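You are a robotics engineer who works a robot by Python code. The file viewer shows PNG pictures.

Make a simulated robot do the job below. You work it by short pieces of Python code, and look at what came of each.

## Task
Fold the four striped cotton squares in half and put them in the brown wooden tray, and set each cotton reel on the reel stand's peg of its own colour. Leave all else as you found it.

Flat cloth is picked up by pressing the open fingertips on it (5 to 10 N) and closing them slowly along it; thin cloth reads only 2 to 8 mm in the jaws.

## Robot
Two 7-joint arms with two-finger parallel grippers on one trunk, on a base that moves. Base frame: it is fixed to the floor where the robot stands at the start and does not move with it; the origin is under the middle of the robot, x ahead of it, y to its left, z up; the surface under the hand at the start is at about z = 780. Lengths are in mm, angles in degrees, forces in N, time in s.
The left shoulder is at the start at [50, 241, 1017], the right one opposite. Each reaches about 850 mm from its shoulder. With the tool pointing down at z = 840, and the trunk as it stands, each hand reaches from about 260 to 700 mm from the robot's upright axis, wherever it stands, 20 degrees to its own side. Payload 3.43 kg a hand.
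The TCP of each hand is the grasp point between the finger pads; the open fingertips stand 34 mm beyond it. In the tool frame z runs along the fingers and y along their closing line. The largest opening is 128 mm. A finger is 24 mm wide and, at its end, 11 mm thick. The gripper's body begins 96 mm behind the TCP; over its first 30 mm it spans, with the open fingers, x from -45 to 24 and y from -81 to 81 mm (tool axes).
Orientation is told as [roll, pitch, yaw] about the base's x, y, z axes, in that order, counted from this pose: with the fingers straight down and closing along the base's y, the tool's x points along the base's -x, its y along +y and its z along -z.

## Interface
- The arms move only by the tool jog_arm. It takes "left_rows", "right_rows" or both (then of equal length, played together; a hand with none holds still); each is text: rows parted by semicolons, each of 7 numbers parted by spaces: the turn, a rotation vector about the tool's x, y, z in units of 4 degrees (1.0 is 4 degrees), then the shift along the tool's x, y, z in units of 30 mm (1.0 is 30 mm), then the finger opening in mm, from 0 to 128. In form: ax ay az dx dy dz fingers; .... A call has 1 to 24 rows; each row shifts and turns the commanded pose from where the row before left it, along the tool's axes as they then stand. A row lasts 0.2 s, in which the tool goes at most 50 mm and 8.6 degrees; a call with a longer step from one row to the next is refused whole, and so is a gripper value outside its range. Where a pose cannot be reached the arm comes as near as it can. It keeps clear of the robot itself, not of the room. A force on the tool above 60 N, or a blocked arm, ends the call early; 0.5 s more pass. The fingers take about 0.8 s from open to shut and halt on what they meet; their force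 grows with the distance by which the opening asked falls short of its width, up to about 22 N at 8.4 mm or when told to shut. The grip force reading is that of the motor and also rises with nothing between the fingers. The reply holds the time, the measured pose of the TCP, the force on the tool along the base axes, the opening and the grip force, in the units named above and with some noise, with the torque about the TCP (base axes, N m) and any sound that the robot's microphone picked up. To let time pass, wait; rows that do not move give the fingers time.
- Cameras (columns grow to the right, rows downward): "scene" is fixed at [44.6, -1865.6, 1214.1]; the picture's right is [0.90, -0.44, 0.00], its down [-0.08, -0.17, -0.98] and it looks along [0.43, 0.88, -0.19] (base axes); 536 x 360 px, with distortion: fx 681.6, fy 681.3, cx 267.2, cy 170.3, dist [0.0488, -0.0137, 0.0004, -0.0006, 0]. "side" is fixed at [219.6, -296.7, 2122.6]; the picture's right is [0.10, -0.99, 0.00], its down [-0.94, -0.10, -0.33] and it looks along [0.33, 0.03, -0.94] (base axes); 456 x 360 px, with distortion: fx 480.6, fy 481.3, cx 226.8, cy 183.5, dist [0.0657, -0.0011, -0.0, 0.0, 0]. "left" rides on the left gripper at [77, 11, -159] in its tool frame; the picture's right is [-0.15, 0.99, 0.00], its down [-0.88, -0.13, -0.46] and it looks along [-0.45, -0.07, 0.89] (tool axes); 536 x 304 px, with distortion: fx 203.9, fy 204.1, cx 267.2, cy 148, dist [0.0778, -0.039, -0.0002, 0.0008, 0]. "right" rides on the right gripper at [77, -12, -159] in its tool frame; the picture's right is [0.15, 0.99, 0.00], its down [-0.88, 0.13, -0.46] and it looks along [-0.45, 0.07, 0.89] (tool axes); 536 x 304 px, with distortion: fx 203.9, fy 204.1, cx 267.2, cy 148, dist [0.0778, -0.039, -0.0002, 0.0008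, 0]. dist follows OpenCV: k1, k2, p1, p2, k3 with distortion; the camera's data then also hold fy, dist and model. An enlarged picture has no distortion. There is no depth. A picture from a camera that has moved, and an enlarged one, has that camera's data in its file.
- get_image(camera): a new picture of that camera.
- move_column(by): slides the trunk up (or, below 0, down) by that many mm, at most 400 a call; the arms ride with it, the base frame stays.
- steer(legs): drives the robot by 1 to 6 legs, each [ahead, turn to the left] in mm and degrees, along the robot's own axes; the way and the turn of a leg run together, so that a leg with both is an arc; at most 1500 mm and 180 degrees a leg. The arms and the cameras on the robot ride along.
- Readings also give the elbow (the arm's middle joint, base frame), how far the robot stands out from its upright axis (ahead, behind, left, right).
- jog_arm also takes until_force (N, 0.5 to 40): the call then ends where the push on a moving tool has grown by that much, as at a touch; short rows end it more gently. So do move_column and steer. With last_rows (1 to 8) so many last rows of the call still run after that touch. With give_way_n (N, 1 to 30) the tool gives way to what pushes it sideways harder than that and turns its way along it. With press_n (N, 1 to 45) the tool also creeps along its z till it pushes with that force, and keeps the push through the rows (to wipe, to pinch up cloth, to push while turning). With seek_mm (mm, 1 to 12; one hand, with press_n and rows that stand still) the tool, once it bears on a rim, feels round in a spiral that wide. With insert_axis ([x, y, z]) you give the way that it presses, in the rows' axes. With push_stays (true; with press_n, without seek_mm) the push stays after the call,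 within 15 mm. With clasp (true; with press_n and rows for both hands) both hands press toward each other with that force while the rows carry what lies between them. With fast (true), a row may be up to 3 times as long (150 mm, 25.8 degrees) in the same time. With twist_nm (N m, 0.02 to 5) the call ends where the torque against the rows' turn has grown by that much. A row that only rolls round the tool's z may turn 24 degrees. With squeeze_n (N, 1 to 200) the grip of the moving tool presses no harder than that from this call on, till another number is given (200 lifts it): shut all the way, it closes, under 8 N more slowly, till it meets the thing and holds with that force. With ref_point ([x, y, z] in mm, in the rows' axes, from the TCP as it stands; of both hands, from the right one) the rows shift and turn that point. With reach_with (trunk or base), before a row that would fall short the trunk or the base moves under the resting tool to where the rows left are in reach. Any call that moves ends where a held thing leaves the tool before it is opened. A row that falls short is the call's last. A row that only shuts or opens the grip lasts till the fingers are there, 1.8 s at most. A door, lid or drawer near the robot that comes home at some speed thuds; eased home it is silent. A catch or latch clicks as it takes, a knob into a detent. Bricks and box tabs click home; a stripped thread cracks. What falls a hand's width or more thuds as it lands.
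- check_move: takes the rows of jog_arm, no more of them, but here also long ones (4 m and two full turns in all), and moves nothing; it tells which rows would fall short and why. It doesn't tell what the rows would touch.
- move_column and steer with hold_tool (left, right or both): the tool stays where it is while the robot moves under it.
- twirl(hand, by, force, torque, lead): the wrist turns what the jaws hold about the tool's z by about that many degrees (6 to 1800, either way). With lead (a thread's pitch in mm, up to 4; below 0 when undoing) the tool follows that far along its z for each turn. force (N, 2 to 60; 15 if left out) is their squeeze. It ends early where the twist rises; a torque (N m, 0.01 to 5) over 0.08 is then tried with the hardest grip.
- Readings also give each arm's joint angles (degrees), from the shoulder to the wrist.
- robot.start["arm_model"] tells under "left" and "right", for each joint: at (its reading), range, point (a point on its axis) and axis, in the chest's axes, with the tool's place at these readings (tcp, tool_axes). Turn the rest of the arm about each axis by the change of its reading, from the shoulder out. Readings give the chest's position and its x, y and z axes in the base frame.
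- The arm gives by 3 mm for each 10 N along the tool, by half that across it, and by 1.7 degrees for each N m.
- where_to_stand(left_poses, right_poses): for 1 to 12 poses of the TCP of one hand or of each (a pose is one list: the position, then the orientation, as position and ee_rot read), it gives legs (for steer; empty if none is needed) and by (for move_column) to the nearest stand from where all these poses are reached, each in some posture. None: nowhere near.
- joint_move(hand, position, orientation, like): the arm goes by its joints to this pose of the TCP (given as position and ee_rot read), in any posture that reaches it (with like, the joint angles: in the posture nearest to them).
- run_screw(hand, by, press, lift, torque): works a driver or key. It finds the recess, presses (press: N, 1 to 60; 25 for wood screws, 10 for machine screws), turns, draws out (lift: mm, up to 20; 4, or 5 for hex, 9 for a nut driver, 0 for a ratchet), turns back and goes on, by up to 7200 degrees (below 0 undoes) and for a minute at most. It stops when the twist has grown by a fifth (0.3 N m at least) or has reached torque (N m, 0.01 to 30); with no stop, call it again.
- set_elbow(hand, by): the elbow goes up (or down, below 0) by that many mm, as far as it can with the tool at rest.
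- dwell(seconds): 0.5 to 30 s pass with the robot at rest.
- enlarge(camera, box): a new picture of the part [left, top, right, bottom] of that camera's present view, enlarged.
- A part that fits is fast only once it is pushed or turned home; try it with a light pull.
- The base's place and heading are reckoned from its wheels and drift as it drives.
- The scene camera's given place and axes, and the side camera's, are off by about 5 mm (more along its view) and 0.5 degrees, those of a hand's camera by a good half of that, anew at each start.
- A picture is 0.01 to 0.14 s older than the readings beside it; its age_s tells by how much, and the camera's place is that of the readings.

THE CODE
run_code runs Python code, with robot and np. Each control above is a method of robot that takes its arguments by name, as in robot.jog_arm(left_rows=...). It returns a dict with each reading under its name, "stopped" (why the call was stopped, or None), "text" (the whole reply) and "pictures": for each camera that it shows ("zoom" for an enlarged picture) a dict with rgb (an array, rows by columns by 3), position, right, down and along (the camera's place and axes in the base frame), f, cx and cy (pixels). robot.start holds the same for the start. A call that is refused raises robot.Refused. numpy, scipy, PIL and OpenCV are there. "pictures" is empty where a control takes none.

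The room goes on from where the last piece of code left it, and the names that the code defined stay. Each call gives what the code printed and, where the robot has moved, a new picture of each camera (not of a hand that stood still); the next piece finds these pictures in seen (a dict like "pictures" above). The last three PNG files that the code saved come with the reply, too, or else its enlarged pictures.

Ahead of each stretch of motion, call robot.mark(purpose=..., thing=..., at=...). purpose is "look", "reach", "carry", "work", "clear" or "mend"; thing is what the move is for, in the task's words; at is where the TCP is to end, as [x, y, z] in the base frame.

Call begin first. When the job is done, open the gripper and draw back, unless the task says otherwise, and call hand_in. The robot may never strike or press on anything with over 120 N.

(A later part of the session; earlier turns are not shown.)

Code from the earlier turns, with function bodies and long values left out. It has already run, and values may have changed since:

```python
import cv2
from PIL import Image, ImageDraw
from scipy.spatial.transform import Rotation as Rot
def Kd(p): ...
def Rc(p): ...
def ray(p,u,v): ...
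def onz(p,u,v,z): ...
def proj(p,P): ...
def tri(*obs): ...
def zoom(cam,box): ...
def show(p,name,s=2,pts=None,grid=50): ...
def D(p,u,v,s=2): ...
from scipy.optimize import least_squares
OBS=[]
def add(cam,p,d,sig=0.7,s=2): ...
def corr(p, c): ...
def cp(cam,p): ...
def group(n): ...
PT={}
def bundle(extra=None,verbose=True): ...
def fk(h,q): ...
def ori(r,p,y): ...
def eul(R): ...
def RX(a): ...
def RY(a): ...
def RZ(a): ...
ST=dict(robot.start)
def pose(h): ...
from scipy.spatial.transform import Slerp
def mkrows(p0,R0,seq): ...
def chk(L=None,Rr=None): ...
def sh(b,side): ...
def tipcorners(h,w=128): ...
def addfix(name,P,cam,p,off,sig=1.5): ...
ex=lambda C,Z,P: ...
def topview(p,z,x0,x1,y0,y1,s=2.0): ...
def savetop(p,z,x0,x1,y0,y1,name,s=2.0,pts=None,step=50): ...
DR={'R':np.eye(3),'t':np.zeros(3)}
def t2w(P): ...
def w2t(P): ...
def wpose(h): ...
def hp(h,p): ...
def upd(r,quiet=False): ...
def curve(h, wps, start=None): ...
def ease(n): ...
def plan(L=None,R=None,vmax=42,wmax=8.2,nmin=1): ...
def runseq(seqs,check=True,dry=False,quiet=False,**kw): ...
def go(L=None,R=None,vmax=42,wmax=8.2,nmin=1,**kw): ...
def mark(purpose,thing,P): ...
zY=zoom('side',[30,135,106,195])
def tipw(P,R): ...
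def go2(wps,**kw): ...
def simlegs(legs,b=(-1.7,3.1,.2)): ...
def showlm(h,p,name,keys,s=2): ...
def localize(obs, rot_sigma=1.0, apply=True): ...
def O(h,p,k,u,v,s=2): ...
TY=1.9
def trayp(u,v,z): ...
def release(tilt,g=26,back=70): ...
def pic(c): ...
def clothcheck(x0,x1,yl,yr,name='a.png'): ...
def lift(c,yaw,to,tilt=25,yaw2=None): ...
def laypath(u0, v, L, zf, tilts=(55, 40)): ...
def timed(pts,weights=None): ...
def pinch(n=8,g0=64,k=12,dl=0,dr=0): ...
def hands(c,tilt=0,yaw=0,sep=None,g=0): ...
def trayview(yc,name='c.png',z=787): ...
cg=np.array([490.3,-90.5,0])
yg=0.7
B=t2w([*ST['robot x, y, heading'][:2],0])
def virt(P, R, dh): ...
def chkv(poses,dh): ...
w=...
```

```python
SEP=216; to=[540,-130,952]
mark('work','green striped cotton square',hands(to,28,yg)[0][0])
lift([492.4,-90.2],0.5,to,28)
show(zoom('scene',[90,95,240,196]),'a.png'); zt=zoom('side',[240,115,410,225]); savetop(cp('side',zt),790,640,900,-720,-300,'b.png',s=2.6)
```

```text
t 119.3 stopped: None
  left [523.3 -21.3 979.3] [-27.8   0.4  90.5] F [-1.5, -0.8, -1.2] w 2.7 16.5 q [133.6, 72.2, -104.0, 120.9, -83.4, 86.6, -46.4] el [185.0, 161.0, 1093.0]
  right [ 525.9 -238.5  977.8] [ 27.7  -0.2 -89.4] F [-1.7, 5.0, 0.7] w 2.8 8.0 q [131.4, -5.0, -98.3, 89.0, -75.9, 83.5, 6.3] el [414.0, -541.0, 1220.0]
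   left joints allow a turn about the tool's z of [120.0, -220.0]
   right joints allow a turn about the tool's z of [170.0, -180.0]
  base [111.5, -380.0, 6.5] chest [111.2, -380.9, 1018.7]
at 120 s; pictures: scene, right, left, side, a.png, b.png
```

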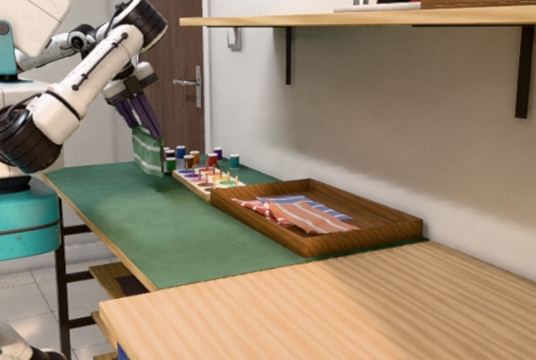

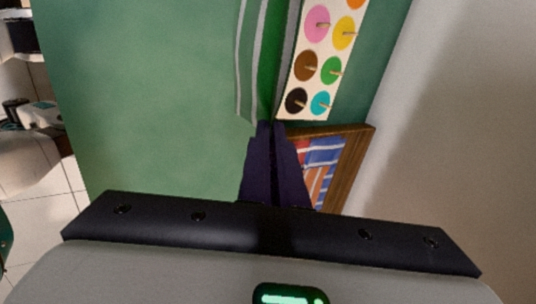

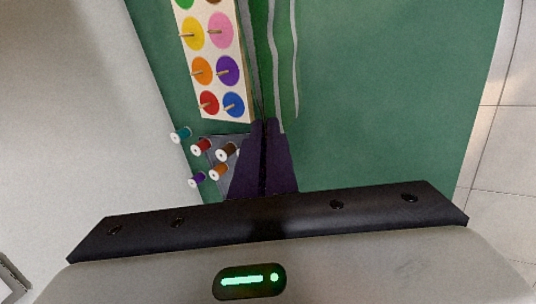

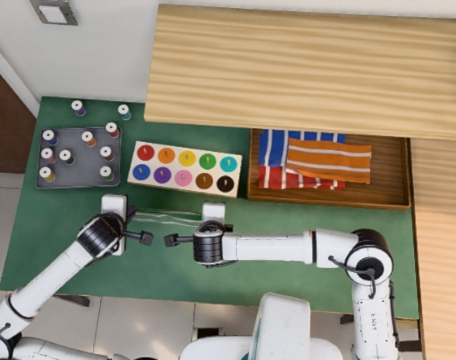

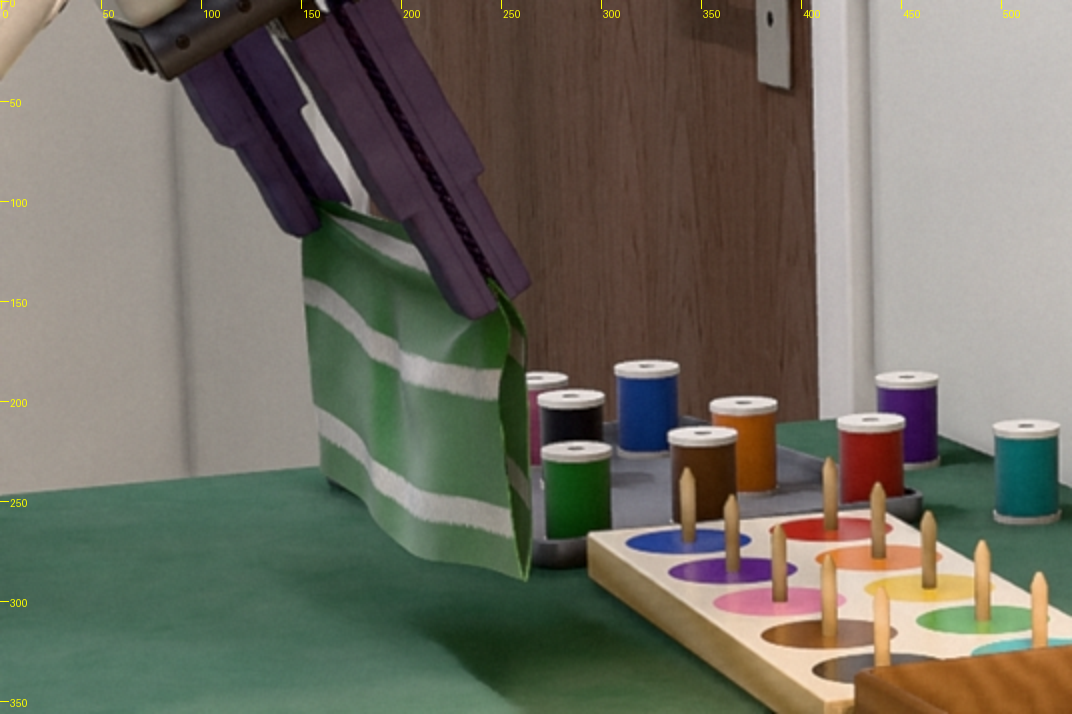

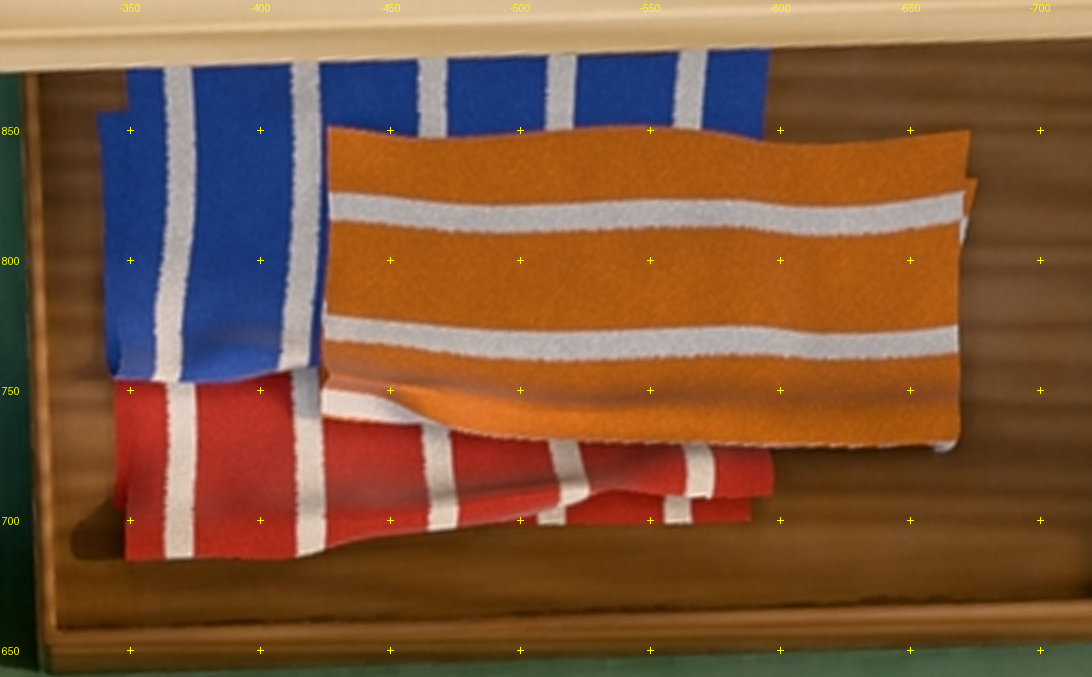

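```python
V=55
pts=[([575,-300,955],33,1.0),(trayp(-150,V+45,954),41,TY),(trayp(-40,V+5,952),52,TY),(trayp(85,V,940),61,TY),(trayp(121,V,916),62,TY),(trayp(100,V,898),58,TY),(trayp(75,V,878),54,TY),(trayp(47,V,853),50,TY),(trayp(20,V,832),46,TY),(trayp(-3,V,820),43,TY)]
w=timed(pts,[1,1,1,1.1,2.3,2.1,2,1.9,1.9,2])
go2(w,vmax=44,dry=True)
mark('carry','green striped cotton square',hands(*pts[-1])[0][0])
go2(w,vmax=44,nmin=24)
trayview(-484,z=792); show(zoom('scene',[240,165,390,266]),'a.png')
```

```text
CHECK 27 every row is in reach
t 126.9 stopped: None
  left [ 768.5 -375.6  844.3] [-43.3   0.1  91.5] F [0.3, -0.6, -0.5] w 2.7 16.5 q [105.7, -4.1, -114.1, 68.4, -110.0, 58.6, -9.5] el [434.0, -141.0, 1093.0]
  right [ 775.3 -591.6  844.8] [ 43.6   0.3 -88.1] F [1.8, 2.5, 1.1] w 2.8 8.1 q [113.5, 49.1, -122.1, 100.3, -119.2, 50.4, -20.4] el [415.0, -813.0, 1094.0]
   left joints allow a turn about the tool's z of [160.0, -210.0]
   right joints allow a turn about the tool's z of [210.0, -160.0]
  base [111.5, -380.0, 6.5] chest [111.2, -381.0, 1017.2]
at 127 s; pictures: scene, right, left, side, c.png, a.png
```

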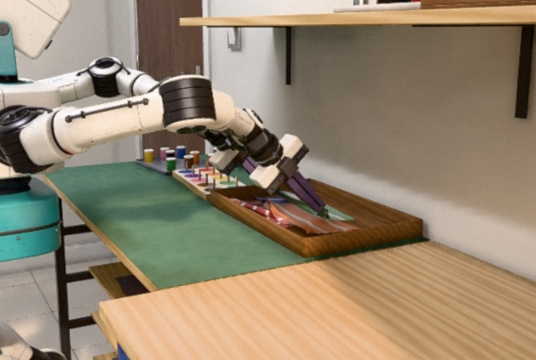

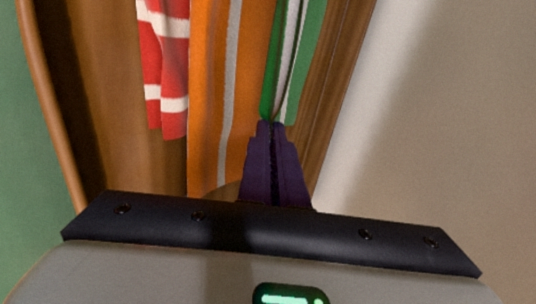

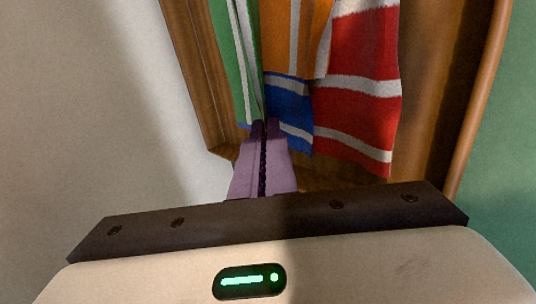

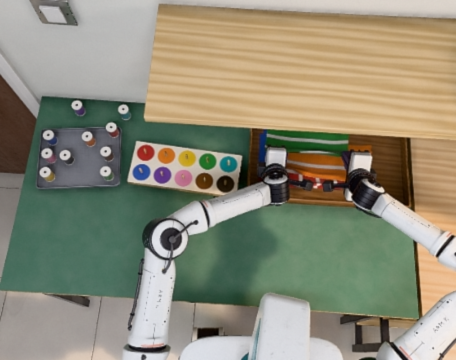

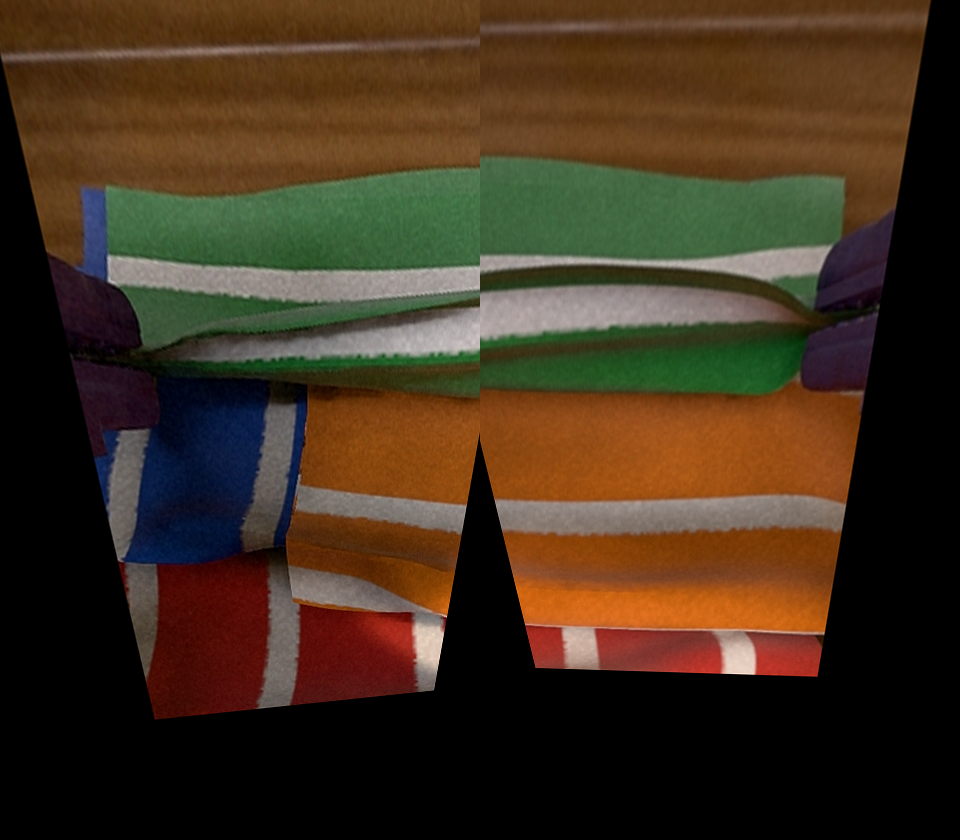

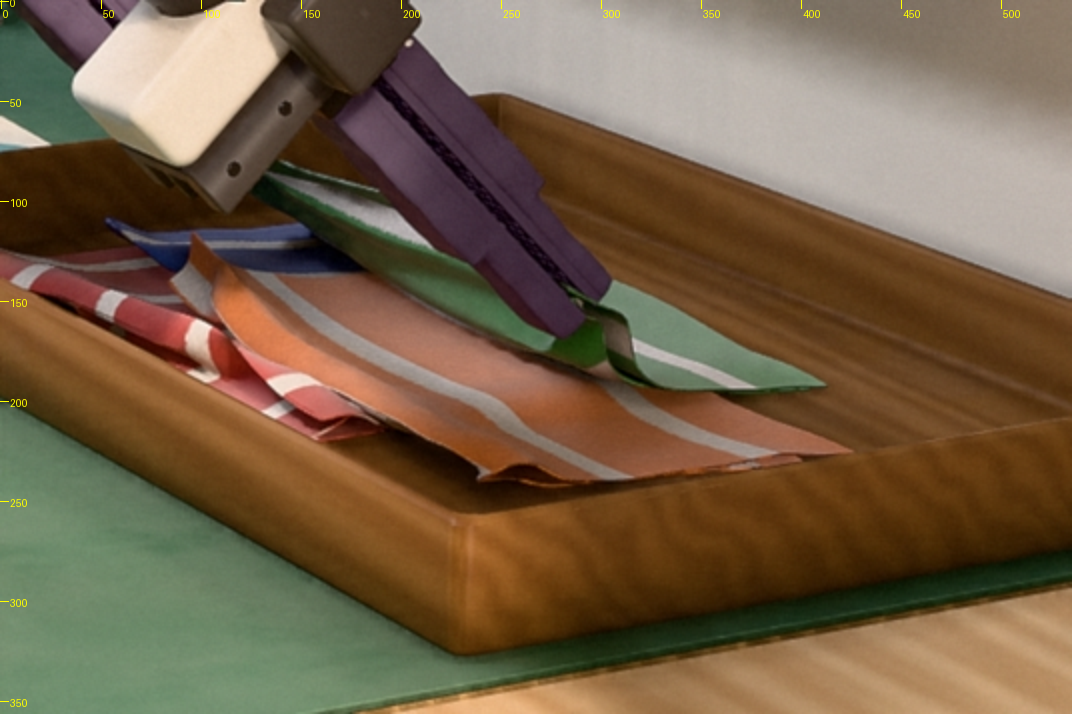

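```python
show(zoom('scene',[275,180,365,240]),'a.png'); show(zoom('right',[200,0,400,135]),'b.png'); show(zoom('side',[262,118,362,197]),'c.png')
```

```text
at 127 s; pictures: a.png, b.png, c.png
```

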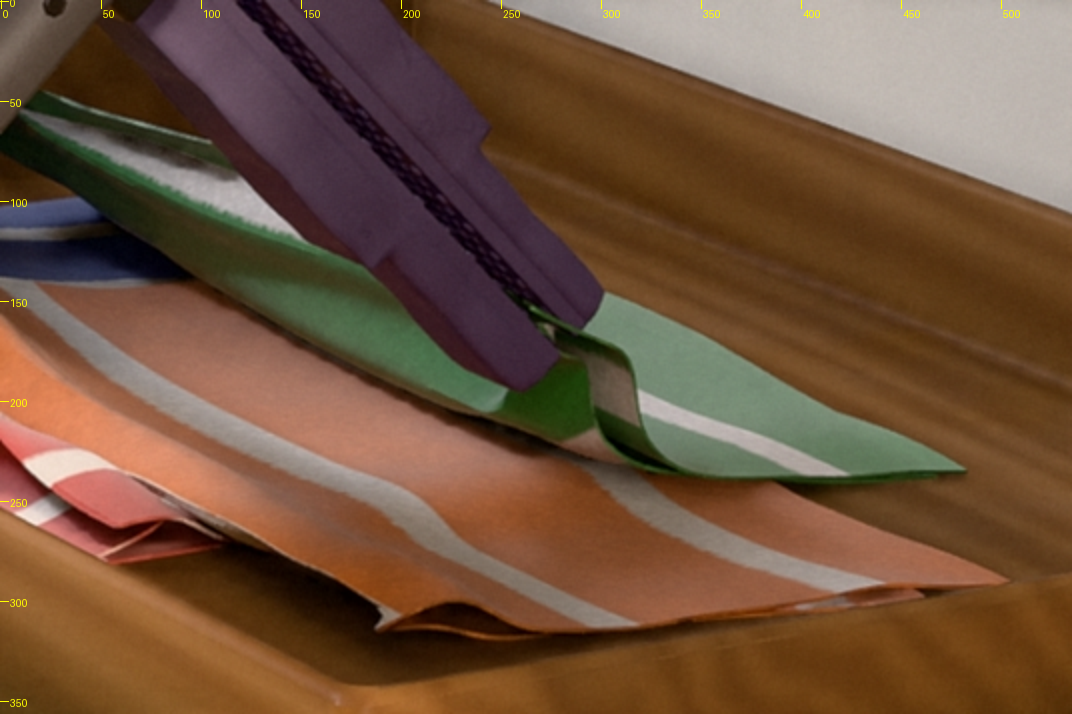

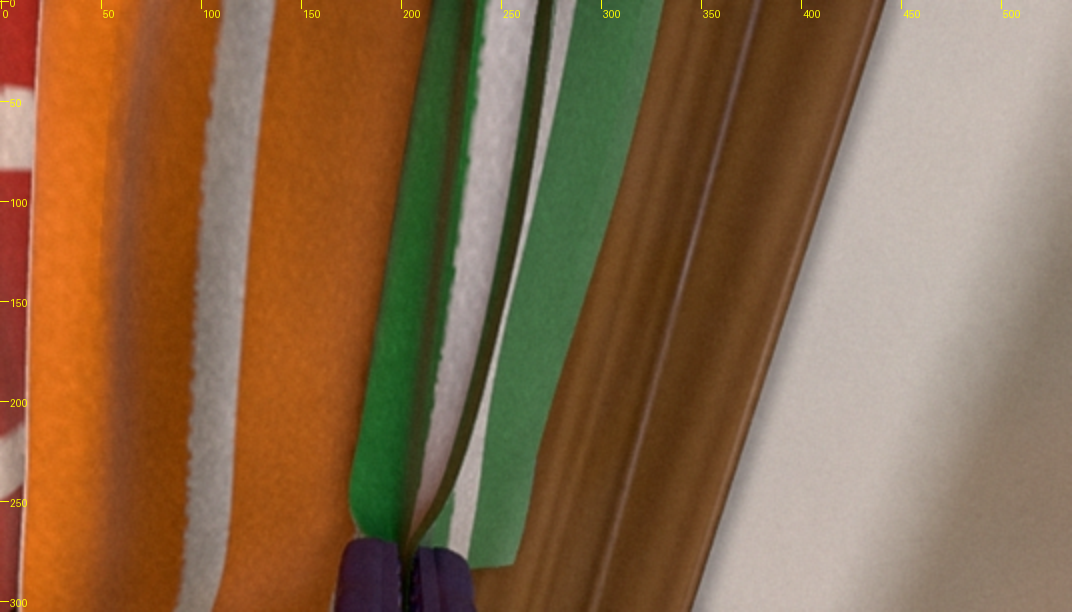

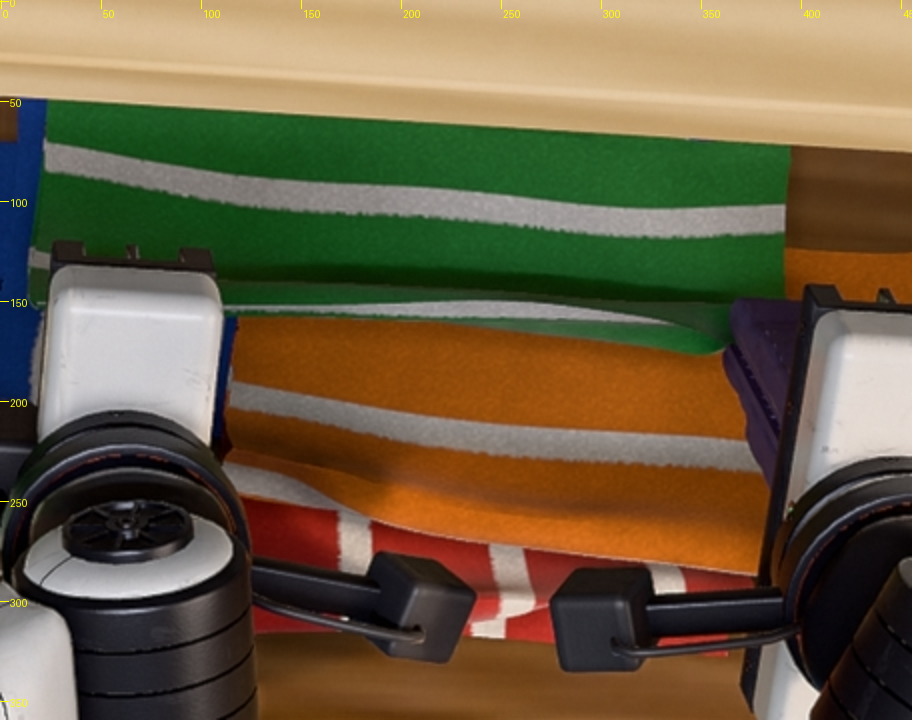

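```python
e=hands(trayp(-16,V,817),46,TY); m=hands(trayp(-9,V,818.5),44.5,TY)
seq={}
for i,h in enumerate(('left','right')):
    p,R,_=e[i]; z=R[:,2]; g=22
    seq[h]=[m[i],e[i],e[i],(p,R,12),(p,R,g),(p,R,g),(p-6*z,R,g),(p-18*z,R,g),(p-35*z,R,g),(p-55*z+[0,0,6],R,g),(p-75*z+[0,0,16],R,g)]
mark('clear','green striped cotton square',seq['left'][-1][0]); runseq(seq)
trayview(-484,z=792); zt=zoom('side',[240,115,410,225]); savetop(cp('side',zt),790,640,900,-720,-300,'b.png',s=2.6); show(zoom('scene',[240,170,380,264]),'a.png')
```

```text
t 130.7 stopped: None
  left [ 698.9 -379.6  908.5] [-45.8  -0.1  92. ] F [-0.6, -0.5, 0.4] w 22.3 0.0 q [116.3, 0.8, -110.0, 87.7, -110.1, 67.7, 1.4] el [414.0, -118.0, 1149.0]
  right [ 706.4 -594.9  909.1] [ 45.8  -0.4 -88. ] F [1.3, 2.6, 0.1] w 21.8 0.1 q [124.5, 58.2, -120.4, 117.6, -118.1, 61.3, -18.6] el [369.0, -850.0, 1110.0]
   left joints allow a turn about the tool's z of [170.0, -200.0]
   right joints allow a turn about the tool's z of [200.0, -160.0]
  base [111.5, -380.0, 6.5] chest [111.4, -381.0, 1017.8]
at 131 s; pictures: scene, right, left, side, c.png, b.png, a.png
```

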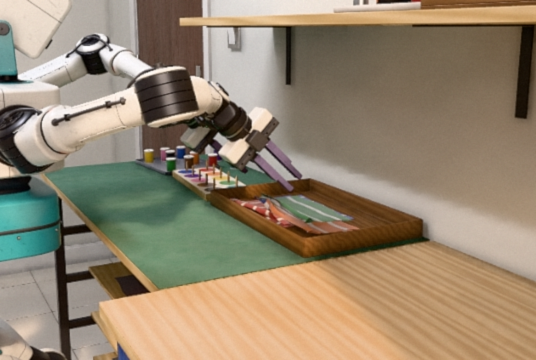

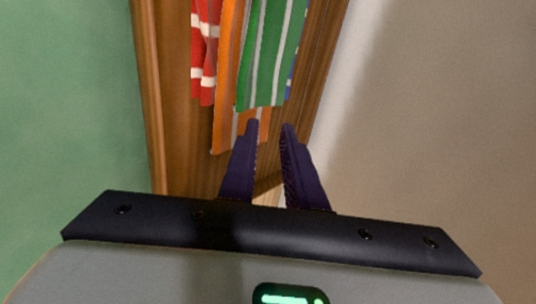

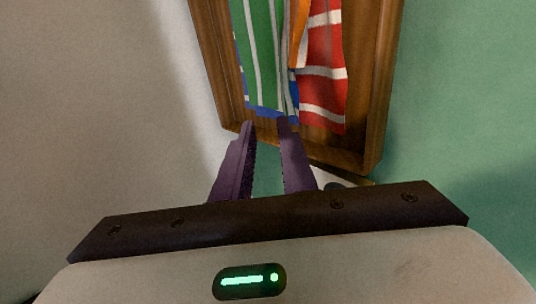

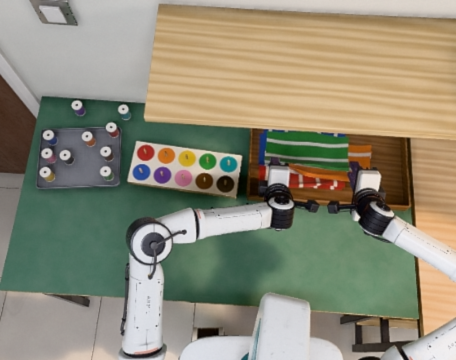

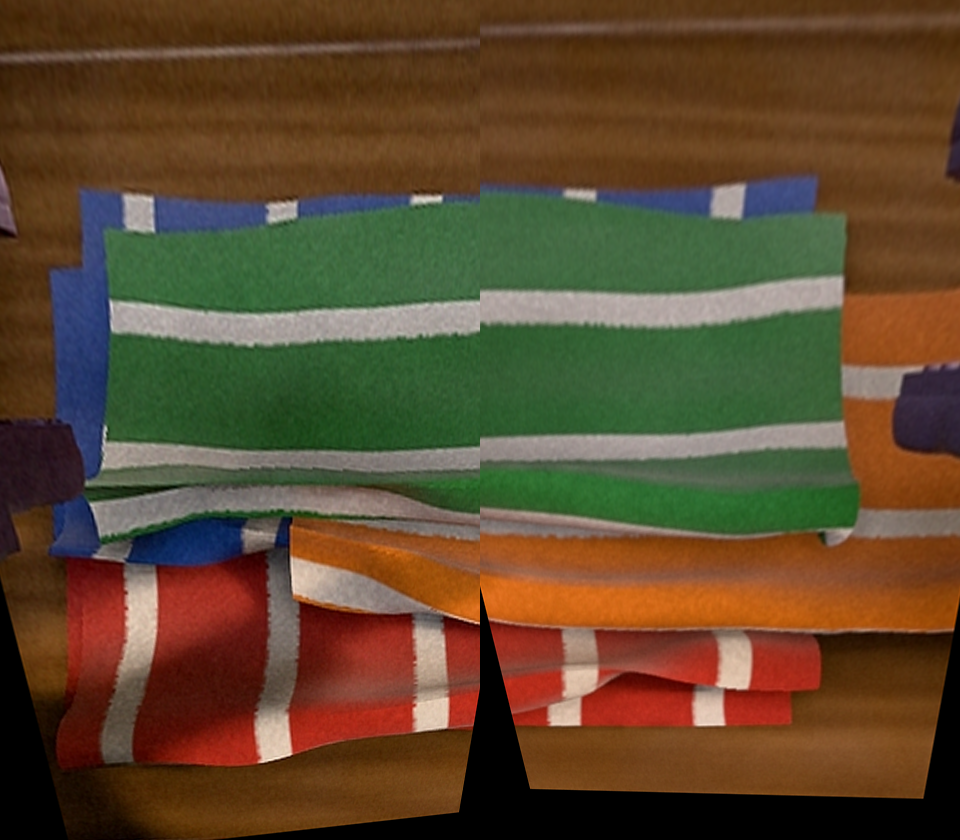

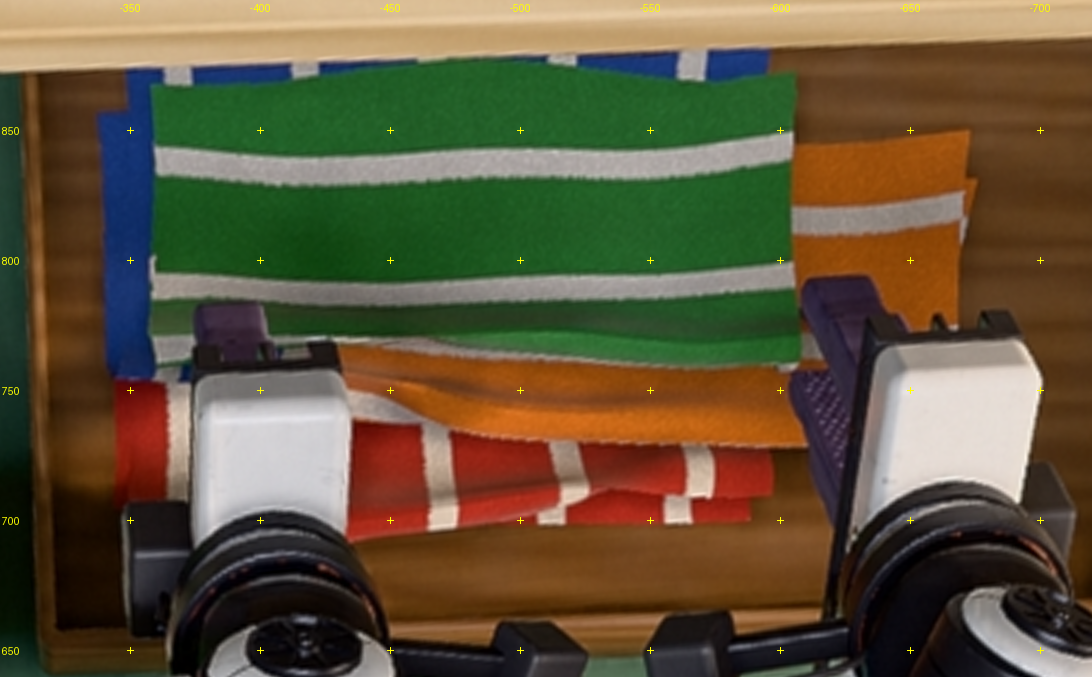

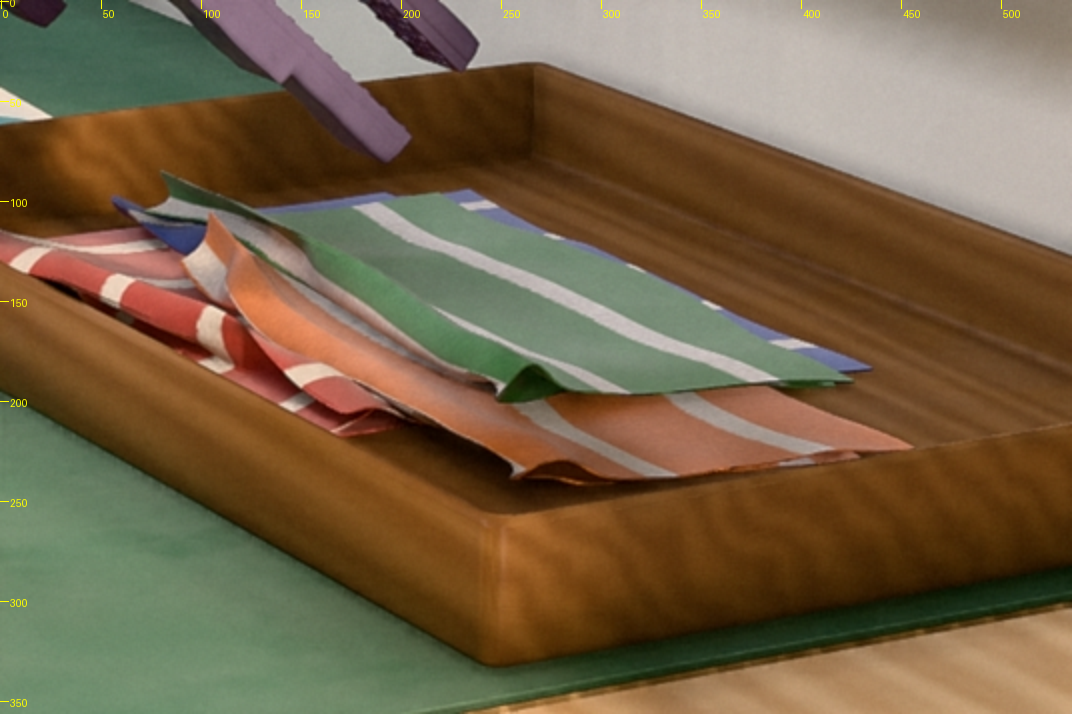

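```python
TILT=50; SG=20; HG=29
def RO(az,t=None): return RZ(az)@RY(-(TILT if t is None else t))@ori(0,0,180)
def tcpG(G,R): return np.array(G,float)-SG*R[:,2]
q=cp('side',zY); show(zY,'a.png',pts=proj(q,[PT['r_'+k] for k in('yellow','pink','black','green','brown')]))
COL=['green','brown','red','teal','yellow','black','orange','pink','blue','purple']
B=t2w([*ST['robot x, y, heading'][:2],0]); H=ST['robot x, y, heading'][2]+np.degrees(np.arctan2(DR['R'][1,0],DR['R'][0,0])); print(B,H)
def virt2(P,R,leg):
    x,y,h=simlegs([leg],(B[0],B[1],H)); return B+RZ(H-h)@(np.array(P)-[x,y,0]),RZ(H-h)@R
for leg in ([20,-12],[20,-17],[20,-22]):
    x,y,h=simlegs([leg],(B[0],B[1],H)); S=sh((x,y,h),1); print(leg,x,y,h,S)
    seq=[];s=''
    for k in COL:
        for P,zb in((PT['r_'+k],PT['r_'+k][2]-40),(PT['b_'+k],801.3)):
            az=np.degrees(np.arctan2(P[1]-S[1],P[0]-S[0])); az=np.clip(az,-14,10) if zb>800 else az
            R=RO(az); T=tcpG([P[0],P[1],zb+HG],R); seq.append((*virt2(T,R,leg),40)); s+=' %.0f'%np.linalg.norm(T-236*R[:,2]-S)
    print(s)
    print(robot.check_move(left_rows=mkrows(*wpose('left'),seq[:10]))['text'])
    print(robot.check_move(left_rows=mkrows(*wpose('left'),seq[10:]))['text'])
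```

```text
[ 118.1 -371.4    0. ] 5.548744177802298
[20, -12] 138.03063603281302 -371.5754660549624 -6.451255822197702 [ 214.8 -137.7 1017. ]
 323 338 383 277 453 361 506 345 402 339 420 284 448 346 451 277 502 303 560 285
every row is in reach
every row is in reach
[20, -17] 137.96807905892314 -372.44419157099236 -11.451255822197702 [ 234.8 -146.2 1017. ]
 310 318 368 256 438 344 489 324 394 319 409 263 434 328 442 257 491 287 547 267
every row is in reach
every row is in reach
[20, -22] 137.855255324684 -373.30656488983436 -16.4512558221977 [ 254.1 -156.3 1017. ]
 298 298 356 236 425 330 475 303 387 300 400 242 423 310 434 239 482 274 535 250
every row is in reach
every row is in reach
at 131 s; pictures: scene, side, a.png
```

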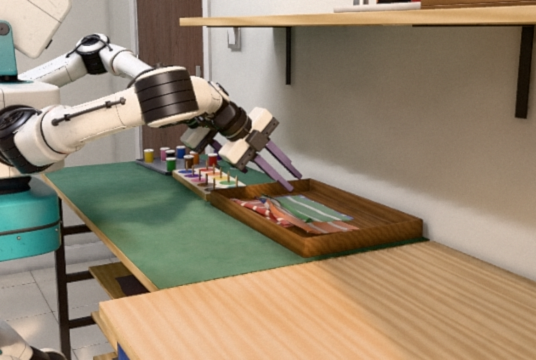

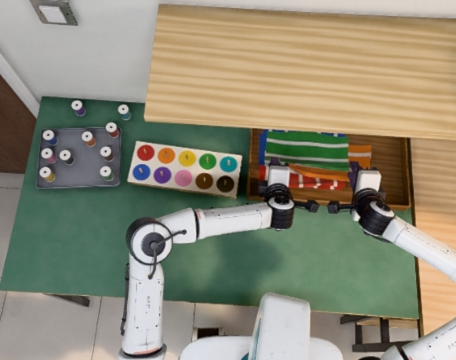

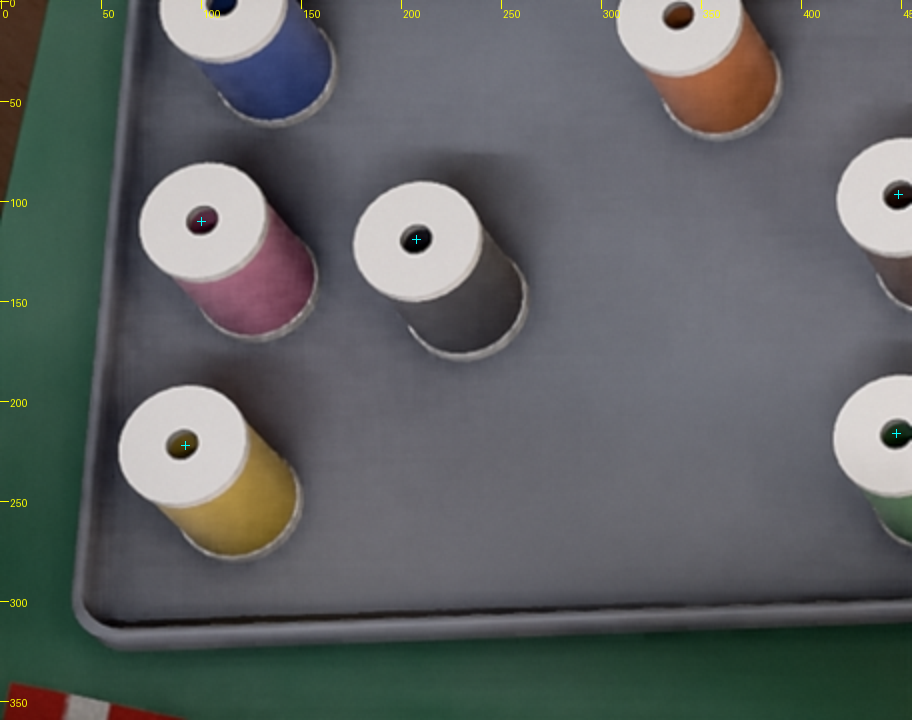

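```python
TILT=42; SG=18; HG=29
PT['r_yellow']=onz(*D(cp('side',zY),182,444),825.3); OBS[:]=[o for o in OBS if not(o[0]=='r_yellow' and o[1]=='side')]; add('side',zY,{'r_yellow':(182,444)})
leg=[20,-16]; x,y,h=simlegs([leg],(B[0],B[1],H)); S=sh((x,y,h),1)
R=RO(29); T=tcpG([*PT['r_purple'][:2],810],R); print(np.linalg.norm(T-236*R[:,2]-S),robot.check_move(left_rows=mkrows(*wpose('left'),[(*virt2([650,-100,900],RO(0),leg),40),(*virt2(T,R,leg),40)]))['text'])
Rg=RO(15); Gg=np.array([*PT['r_green'][:2],785.3+HG]); hov=tcpG(Gg,Rg)-25*Rg[:,2]+[0,0,22]
mark('reach','green cotton reel',hov)
upd(robot.steer(legs=[leg]))
pl,Rl=wpose('left'); pr,Rr=wpose('right')
Rm=Slerp([0,1],Rot.from_matrix([Rl,Rg]))
L=[(.2,[670,-440,915],Rm(.1).as_matrix(),25),(.55,[655,-150,905],Rm(.65).as_matrix(),40),(.85,hov+[-2,-20,22],Rg,48),(1,hov,Rg,48)]
Rw=[(.45,pr-190*Rr[:,2]+[0,0,15],Rr,22),(1,pr-190*Rr[:,2]+[0,0,15],Rr,22)]
go(L,Rw,vmax=45)
```

```text
574.2667029346213 every row is in reach
t 132.1 stopped: None
  left [ 693.9 -541.   908.5] [-45.8  -0.2  75.9] F [-1.2, 0.4, -1.3] w 22.3 0.1 q [116.2, 0.7, -110.0, 87.6, -110.1, 67.7, 1.3] el [495.0, -213.0, 1149.0]
  right [ 640.9 -750.   909.4] [  45.8   -0.2 -104.4] F [1.5, 0.7, 1.0] w 21.8 0.0 q [124.4, 58.2, -120.2, 117.6, -118.2, 61.6, -18.1] el [249.0, -904.0, 1110.0]
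  base [131.9, -384.7, -9.6] chest [130.9, -381.2, 1017.8]
t 137.1 stopped: None
  left [649.1  87.2 868.5] [   0.2   41.8 -164.9] F [-0.3, -0.7, -0.2] w 46.3 0.1 q [130.2, 108.1, -116.6, 122.3, -121.0, 74.6, 41.9] el [216.0, 153.0, 961.0]
  right [ 509.2 -715.9 1056.8] [  45.9   -0.2 -104.4] F [-0.4, 0.1, -0.3] w 21.8 0.1 q [148.5, 65.8, -106.1, 130.6, -90.3, 85.9, -23.4] el [174.0, -912.0, 1139.0]
   left joints allow a turn about the tool's z of [220.0, -140.0]
   right joints allow a turn about the tool's z of [190.0, -140.0]
  base [131.9, -384.8, -9.6] chest [130.9, -381.4, 1018.8]
at 137 s; pictures: scene, right, left, side
```

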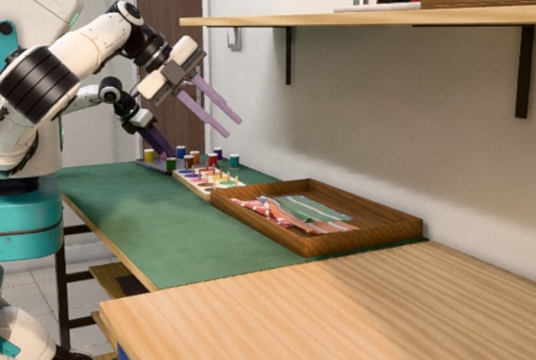

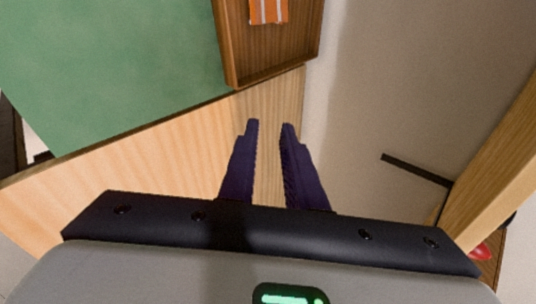

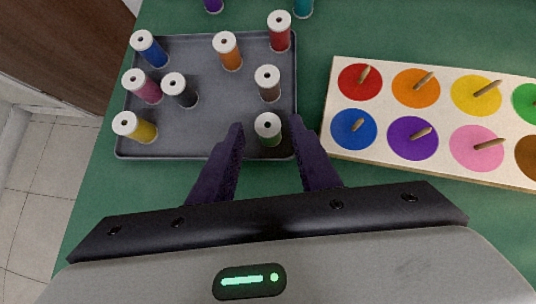

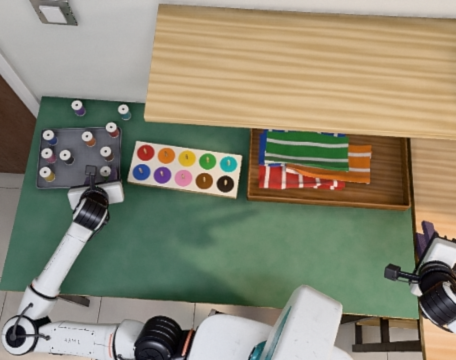

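```python
from scipy.ndimage import map_coordinates, gaussian_filter
def camw(cam,p): return hp(cam,p) if cam in('left','right') else cp(cam,p)
def sample(q,P):
    uv=proj(q,P.reshape(-1,3)); im=gaussian_filter(q['rgb'].astype(float),(.8,.8,0)); h,w=im.shape[:2]
    v=np.stack([map_coordinates(im[...,c],[uv[:,1],uv[:,0]],order=1,mode='nearest') for c in range(3)],-1)
    ok=(uv[:,0]>1)&(uv[:,0]<w-2)&(uv[:,1]>1)&(uv[:,1]<h-2)
    return v.reshape(*P.shape[:-1],3),ok.reshape(P.shape[:-1])
def edges(q,c,r0,dr,angs,kind):
    rs=np.arange(max(r0-dr,.3),r0+dr,.08); A=np.radians(angs)
    P=np.array(c)+np.stack([np.outer(np.cos(A),rs),np.outer(np.sin(A),rs),np.zeros((len(A),len(rs)))],-1)
    v,ok=sample(q,P); wh=v.min(-1)
    g=np.gradient(gaussian_filter(wh,(0,2)),axis=1)*kind
    i=g.argmax(1); s=g.max(1); good=ok.all(1)&(i>1)&(i<len(rs)-2)&(s>1.0)
    return P[np.arange(len(A)),i][good][:,:2]
def fitc(sets,c0,tol=.45):
    # sets: list of (points, radius)
    E=np.vstack([s[0] for s in sets]); Rr=np.concatenate([np.full(len(s[0]),s[1]) for s in sets])
    if len(E)<12: return None
    gx=np.arange(-6,6.01,.25); C=np.array(c0[:2])+np.stack(np.meshgrid(gx,gx),-1).reshape(-1,2)
    d=np.abs(np.linalg.norm(E[None]-C[:,None],axis=2)-Rr); c=C[np.exp(-(d/tol)**2/2).sum(1).argmax()]
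    for _ in range(3):
        m=np.abs(np.linalg.norm(E-c,axis=1)-Rr)<2*tol
        if m.sum()<10: return None
        c=least_squares(lambda x:np.linalg.norm(E[m]-x,axis=1)-Rr[m],c,loss='soft_l1',f_scale=.2).x
    res=np.linalg.norm(E[m]-c,axis=1)-Rr[m]
    return c,m.sum(),res.mean(),res.std()
def zoomat(cam,base,P,rad):
    q=camw(cam,base); A=np.radians(np.arange(0,360,30)); uv=proj(q,np.array(P)+rad*np.stack([np.cos(A),np.sin(A),0*A],1))
    c=(np.array(P)-q['position'])@Rc(q).T
    h,w=base['rgb'].shape[:2]; u,v=proj(q,P)[0]
    if c[2]<=0 or np.hypot(c[0],c[1])>1.5*c[2] or not(4<u<w-4 and 4<v<h-4): return None
    a=uv.min(0)-2;b=uv.max(0)+2; cx,cy=(a+b)/2; W=max(b[0]-a[0],(b[1]-a[1])*w/h,w/6); Hh=W*h/w
    x0=np.clip(cx-W/2,0,w-W); y0=np.clip(cy-Hh/2,0,h-Hh)
    return zoom(cam,[int(x0),int(y0),int(min(w,x0+W+1)),int(min(h,y0+Hh+1))])
RDISC=26.0; RTOP=15.0; RHOLE=3.75
def find_disc(q,P):
    c=np.array(P,float); f=None
    for dr in(6,2):
        f=fitc([(edges(q,c,RDISC,dr,np.arange(0,360,3),1),RDISC)],c)
        if f is None: return None
        c[:2]=f[0]
    return (c,*f[1:])
def find_top(q,P):
    c=np.array(P,float); a=np.degrees(np.arctan2(*(c-q['position'])[1::-1]))
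    for dr in(6,1.5):
        sets=[(edges(q,c,RTOP,dr,a+np.arange(-105,106,3),-1),RTOP)]
        if dr<2: sets.append((edges(q,c,RHOLE,dr,a+180+np.arange(-100,101,6),1),RHOLE))
        f=fitc(sets,c)
        if f is None: return None
        c[:2]=f[0]
    return (c,*f[1:])
def measure(cam,keys,guess=None,verbose=True,sheet=None):
    base=pic(cam); out={}; tiles=[]
    for k in keys:
        P=(guess or {}).get(k,PT.get(k)); disc=k[0]=='b'
        z=zoomat(cam,base,P,33 if disc else 22)
        if z is None: continue
        q=camw(cam,z); f=(find_disc if disc else find_top)(q,P)
        if f is None: continue
        out[k]=(f[0],f[1],z,proj(q,f[0])[0])
        if verbose: print(k,f[0],'d',np.round(f[0][:2]-P[:2],1),'n',f[1],'dr %.2f sd %.2f'%f[2:])
        if sheet:
            t=np.ascontiguousarray(topview(q,P[2],f[0][0]-32,f[0][0]+32,f[0][1]-32,f[0][1]+32,3)[:192,:192])
            for r_ in([RDISC] if disc else[RTOP,RHOLE]): cv2.circle(t,(96*8,96*8),int(r_*24),(0,255,255),1,cv2.LINE_AA,3)
            cv2.putText(t,k,(2,12),0,.45,(255,255,0)); tiles.append(t)
    if sheet and tiles:
        while len(tiles)%6: tiles.append(np.zeros_like(tiles[0]))
        Image.fromarray(np.vstack([np.hstack(tiles[i:i+6]) for i in range(0,len(tiles),6)])).save(sheet)
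    return out
BK=['b_'+k for k in COL]; RK=['r_'+k for k in COL]
M1=measure('left',BK+RK,sheet='a.png')
MS=measure('side',BK+RK,sheet='b.png')
```

```text
b_green [ 749.8 -195.7  801.2] d [ 4.  -4.3] n 63 dr 0.04 sd 0.10
b_red [759.8  -8.3 801.3] d [ 5.1 -2.5] n 120 dr 0.12 sd 0.08
b_yellow [ 753.2 -133.4  801.3] d [ 4.3 -4. ] n 116 dr 0.28 sd 0.11
b_orange [756.5 -70.7 801.3] d [ 4.7 -3.3] n 117 dr 0.17 sd 0.09
b_pink [ 690.6 -129.7  801.3] d [ 3.7 -3.4] n 116 dr 0.29 sd 0.08
b_blue [697.5  -4.8 801.3] d [ 4.7 -2.1] n 120 dr 0.17 sd 0.05
b_purple [694.  -67.1 801.4] d [ 4.1 -2.6] n 120 dr 0.22 sd 0.05
r_green [682.   93.5 825.3] d [ 5.1 -1.2] n 105 dr 0.09 sd 0.06
r_brown [743.4 103.5 825.4] d [ 5.3 -1.8] n 105 dr 0.10 sd 0.05
r_red [821.8 100.6 825.3] d [ 5.8 -2.7] n 105 dr 0.11 sd 0.06
r_yellow [663.5 262.5 825.3] d [ 6.1 -0.9] n 105 dr 0.06 sd 0.05
r_black [721.1 217.7 825.2] d [ 6.2 -1.1] n 105 dr 0.07 sd 0.06
r_orange [785.7 165.7 825.2] d [ 5.9 -1.6] n 105 dr 0.07 sd 0.06
r_pink [721.  270.  825.3] d [ 6.6 -1.5] n 105 dr 0.06 sd 0.06
r_blue [778.6 277.7 825.2] d [ 6.4 -1.8] n 105 dr 0.05 sd 0.06
b_green [ 745.8 -191.2  801.2] d [-0.   0.2] n 120 dr -0.16 sd 0.08
b_brown [ 683.9 -188.2  801.2] d [-0.1  0.1] n 120 dr -0.09 sd 0.09
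b_red [754.8  -5.6 801.3] d [0.1 0.1] n 120 dr -0.14 sd 0.07
b_teal [ 742.8 -253.2  801.3] d [-0.1 -0. ] n 120 dr -0.13 sd 0.08
b_yellow [ 748.8 -129.5  801.3] d [-0.1 -0.1] n 120 dr -0.07 sd 0.08
b_black [ 680.9 -250.2  801.3] d [-0.1 -0. ] n 120 dr -0.05 sd 0.07
b_orange [751.8 -67.5 801.3] d [-0.1 -0.1] n 120 dr -0.13 sd 0.08
b_pink [ 686.8 -126.5  801.3] d [-0.1 -0.1] n 120 dr 0.02 sd 0.05
b_blue [692.8  -2.6 801.3] d [-0.1  0. ] n 120 dr -0.06 sd 0.08
b_purple [689.8 -64.5 801.4] d [-0.1  0.1] n 120 dr -0.04 sd 0.08
r_green [676.9  94.6 825.3] d [-0. -0.] n 105 dr 0.03 sd 0.07
r_brown [737.9 105.2 825.4] d [-0.2 -0.1] n 105 dr 0.01 sd 0.08
r_red [815.9 103.  825.3] d [-0.1 -0.3] n 105 dr 0.05 sd 0.09
r_teal [880.4  78.5 821.2] d [-0.1 -0. ] n 105 dr 0.02 sd 0.10
r_yellow [657.3 263.5 825.3] d [-0.1  0.1] n 105 dr 0.04 sd 0.07
r_black [715.1 219.  825.2] d [0.2 0.1] n 105 dr 0.01 sd 0.08
r_orange [779.7 167.6 825.2] d [-0.1  0.2] n 105 dr 0.02 sd 0.08
r_pink [714.7 271.5 825.3] d [0.2 0. ] n 105 dr 0.03 sd 0.07
r_blue [772.1 279.4 825.2] d [-0.1  0. ] n 105 dr 0.03 sd 0.09
r_purple [879.8 219.  821.2] d [-0.2 -0.1] n 105 dr 0.04 sd 0.10
at 137 s; pictures: a.png, b.png
```

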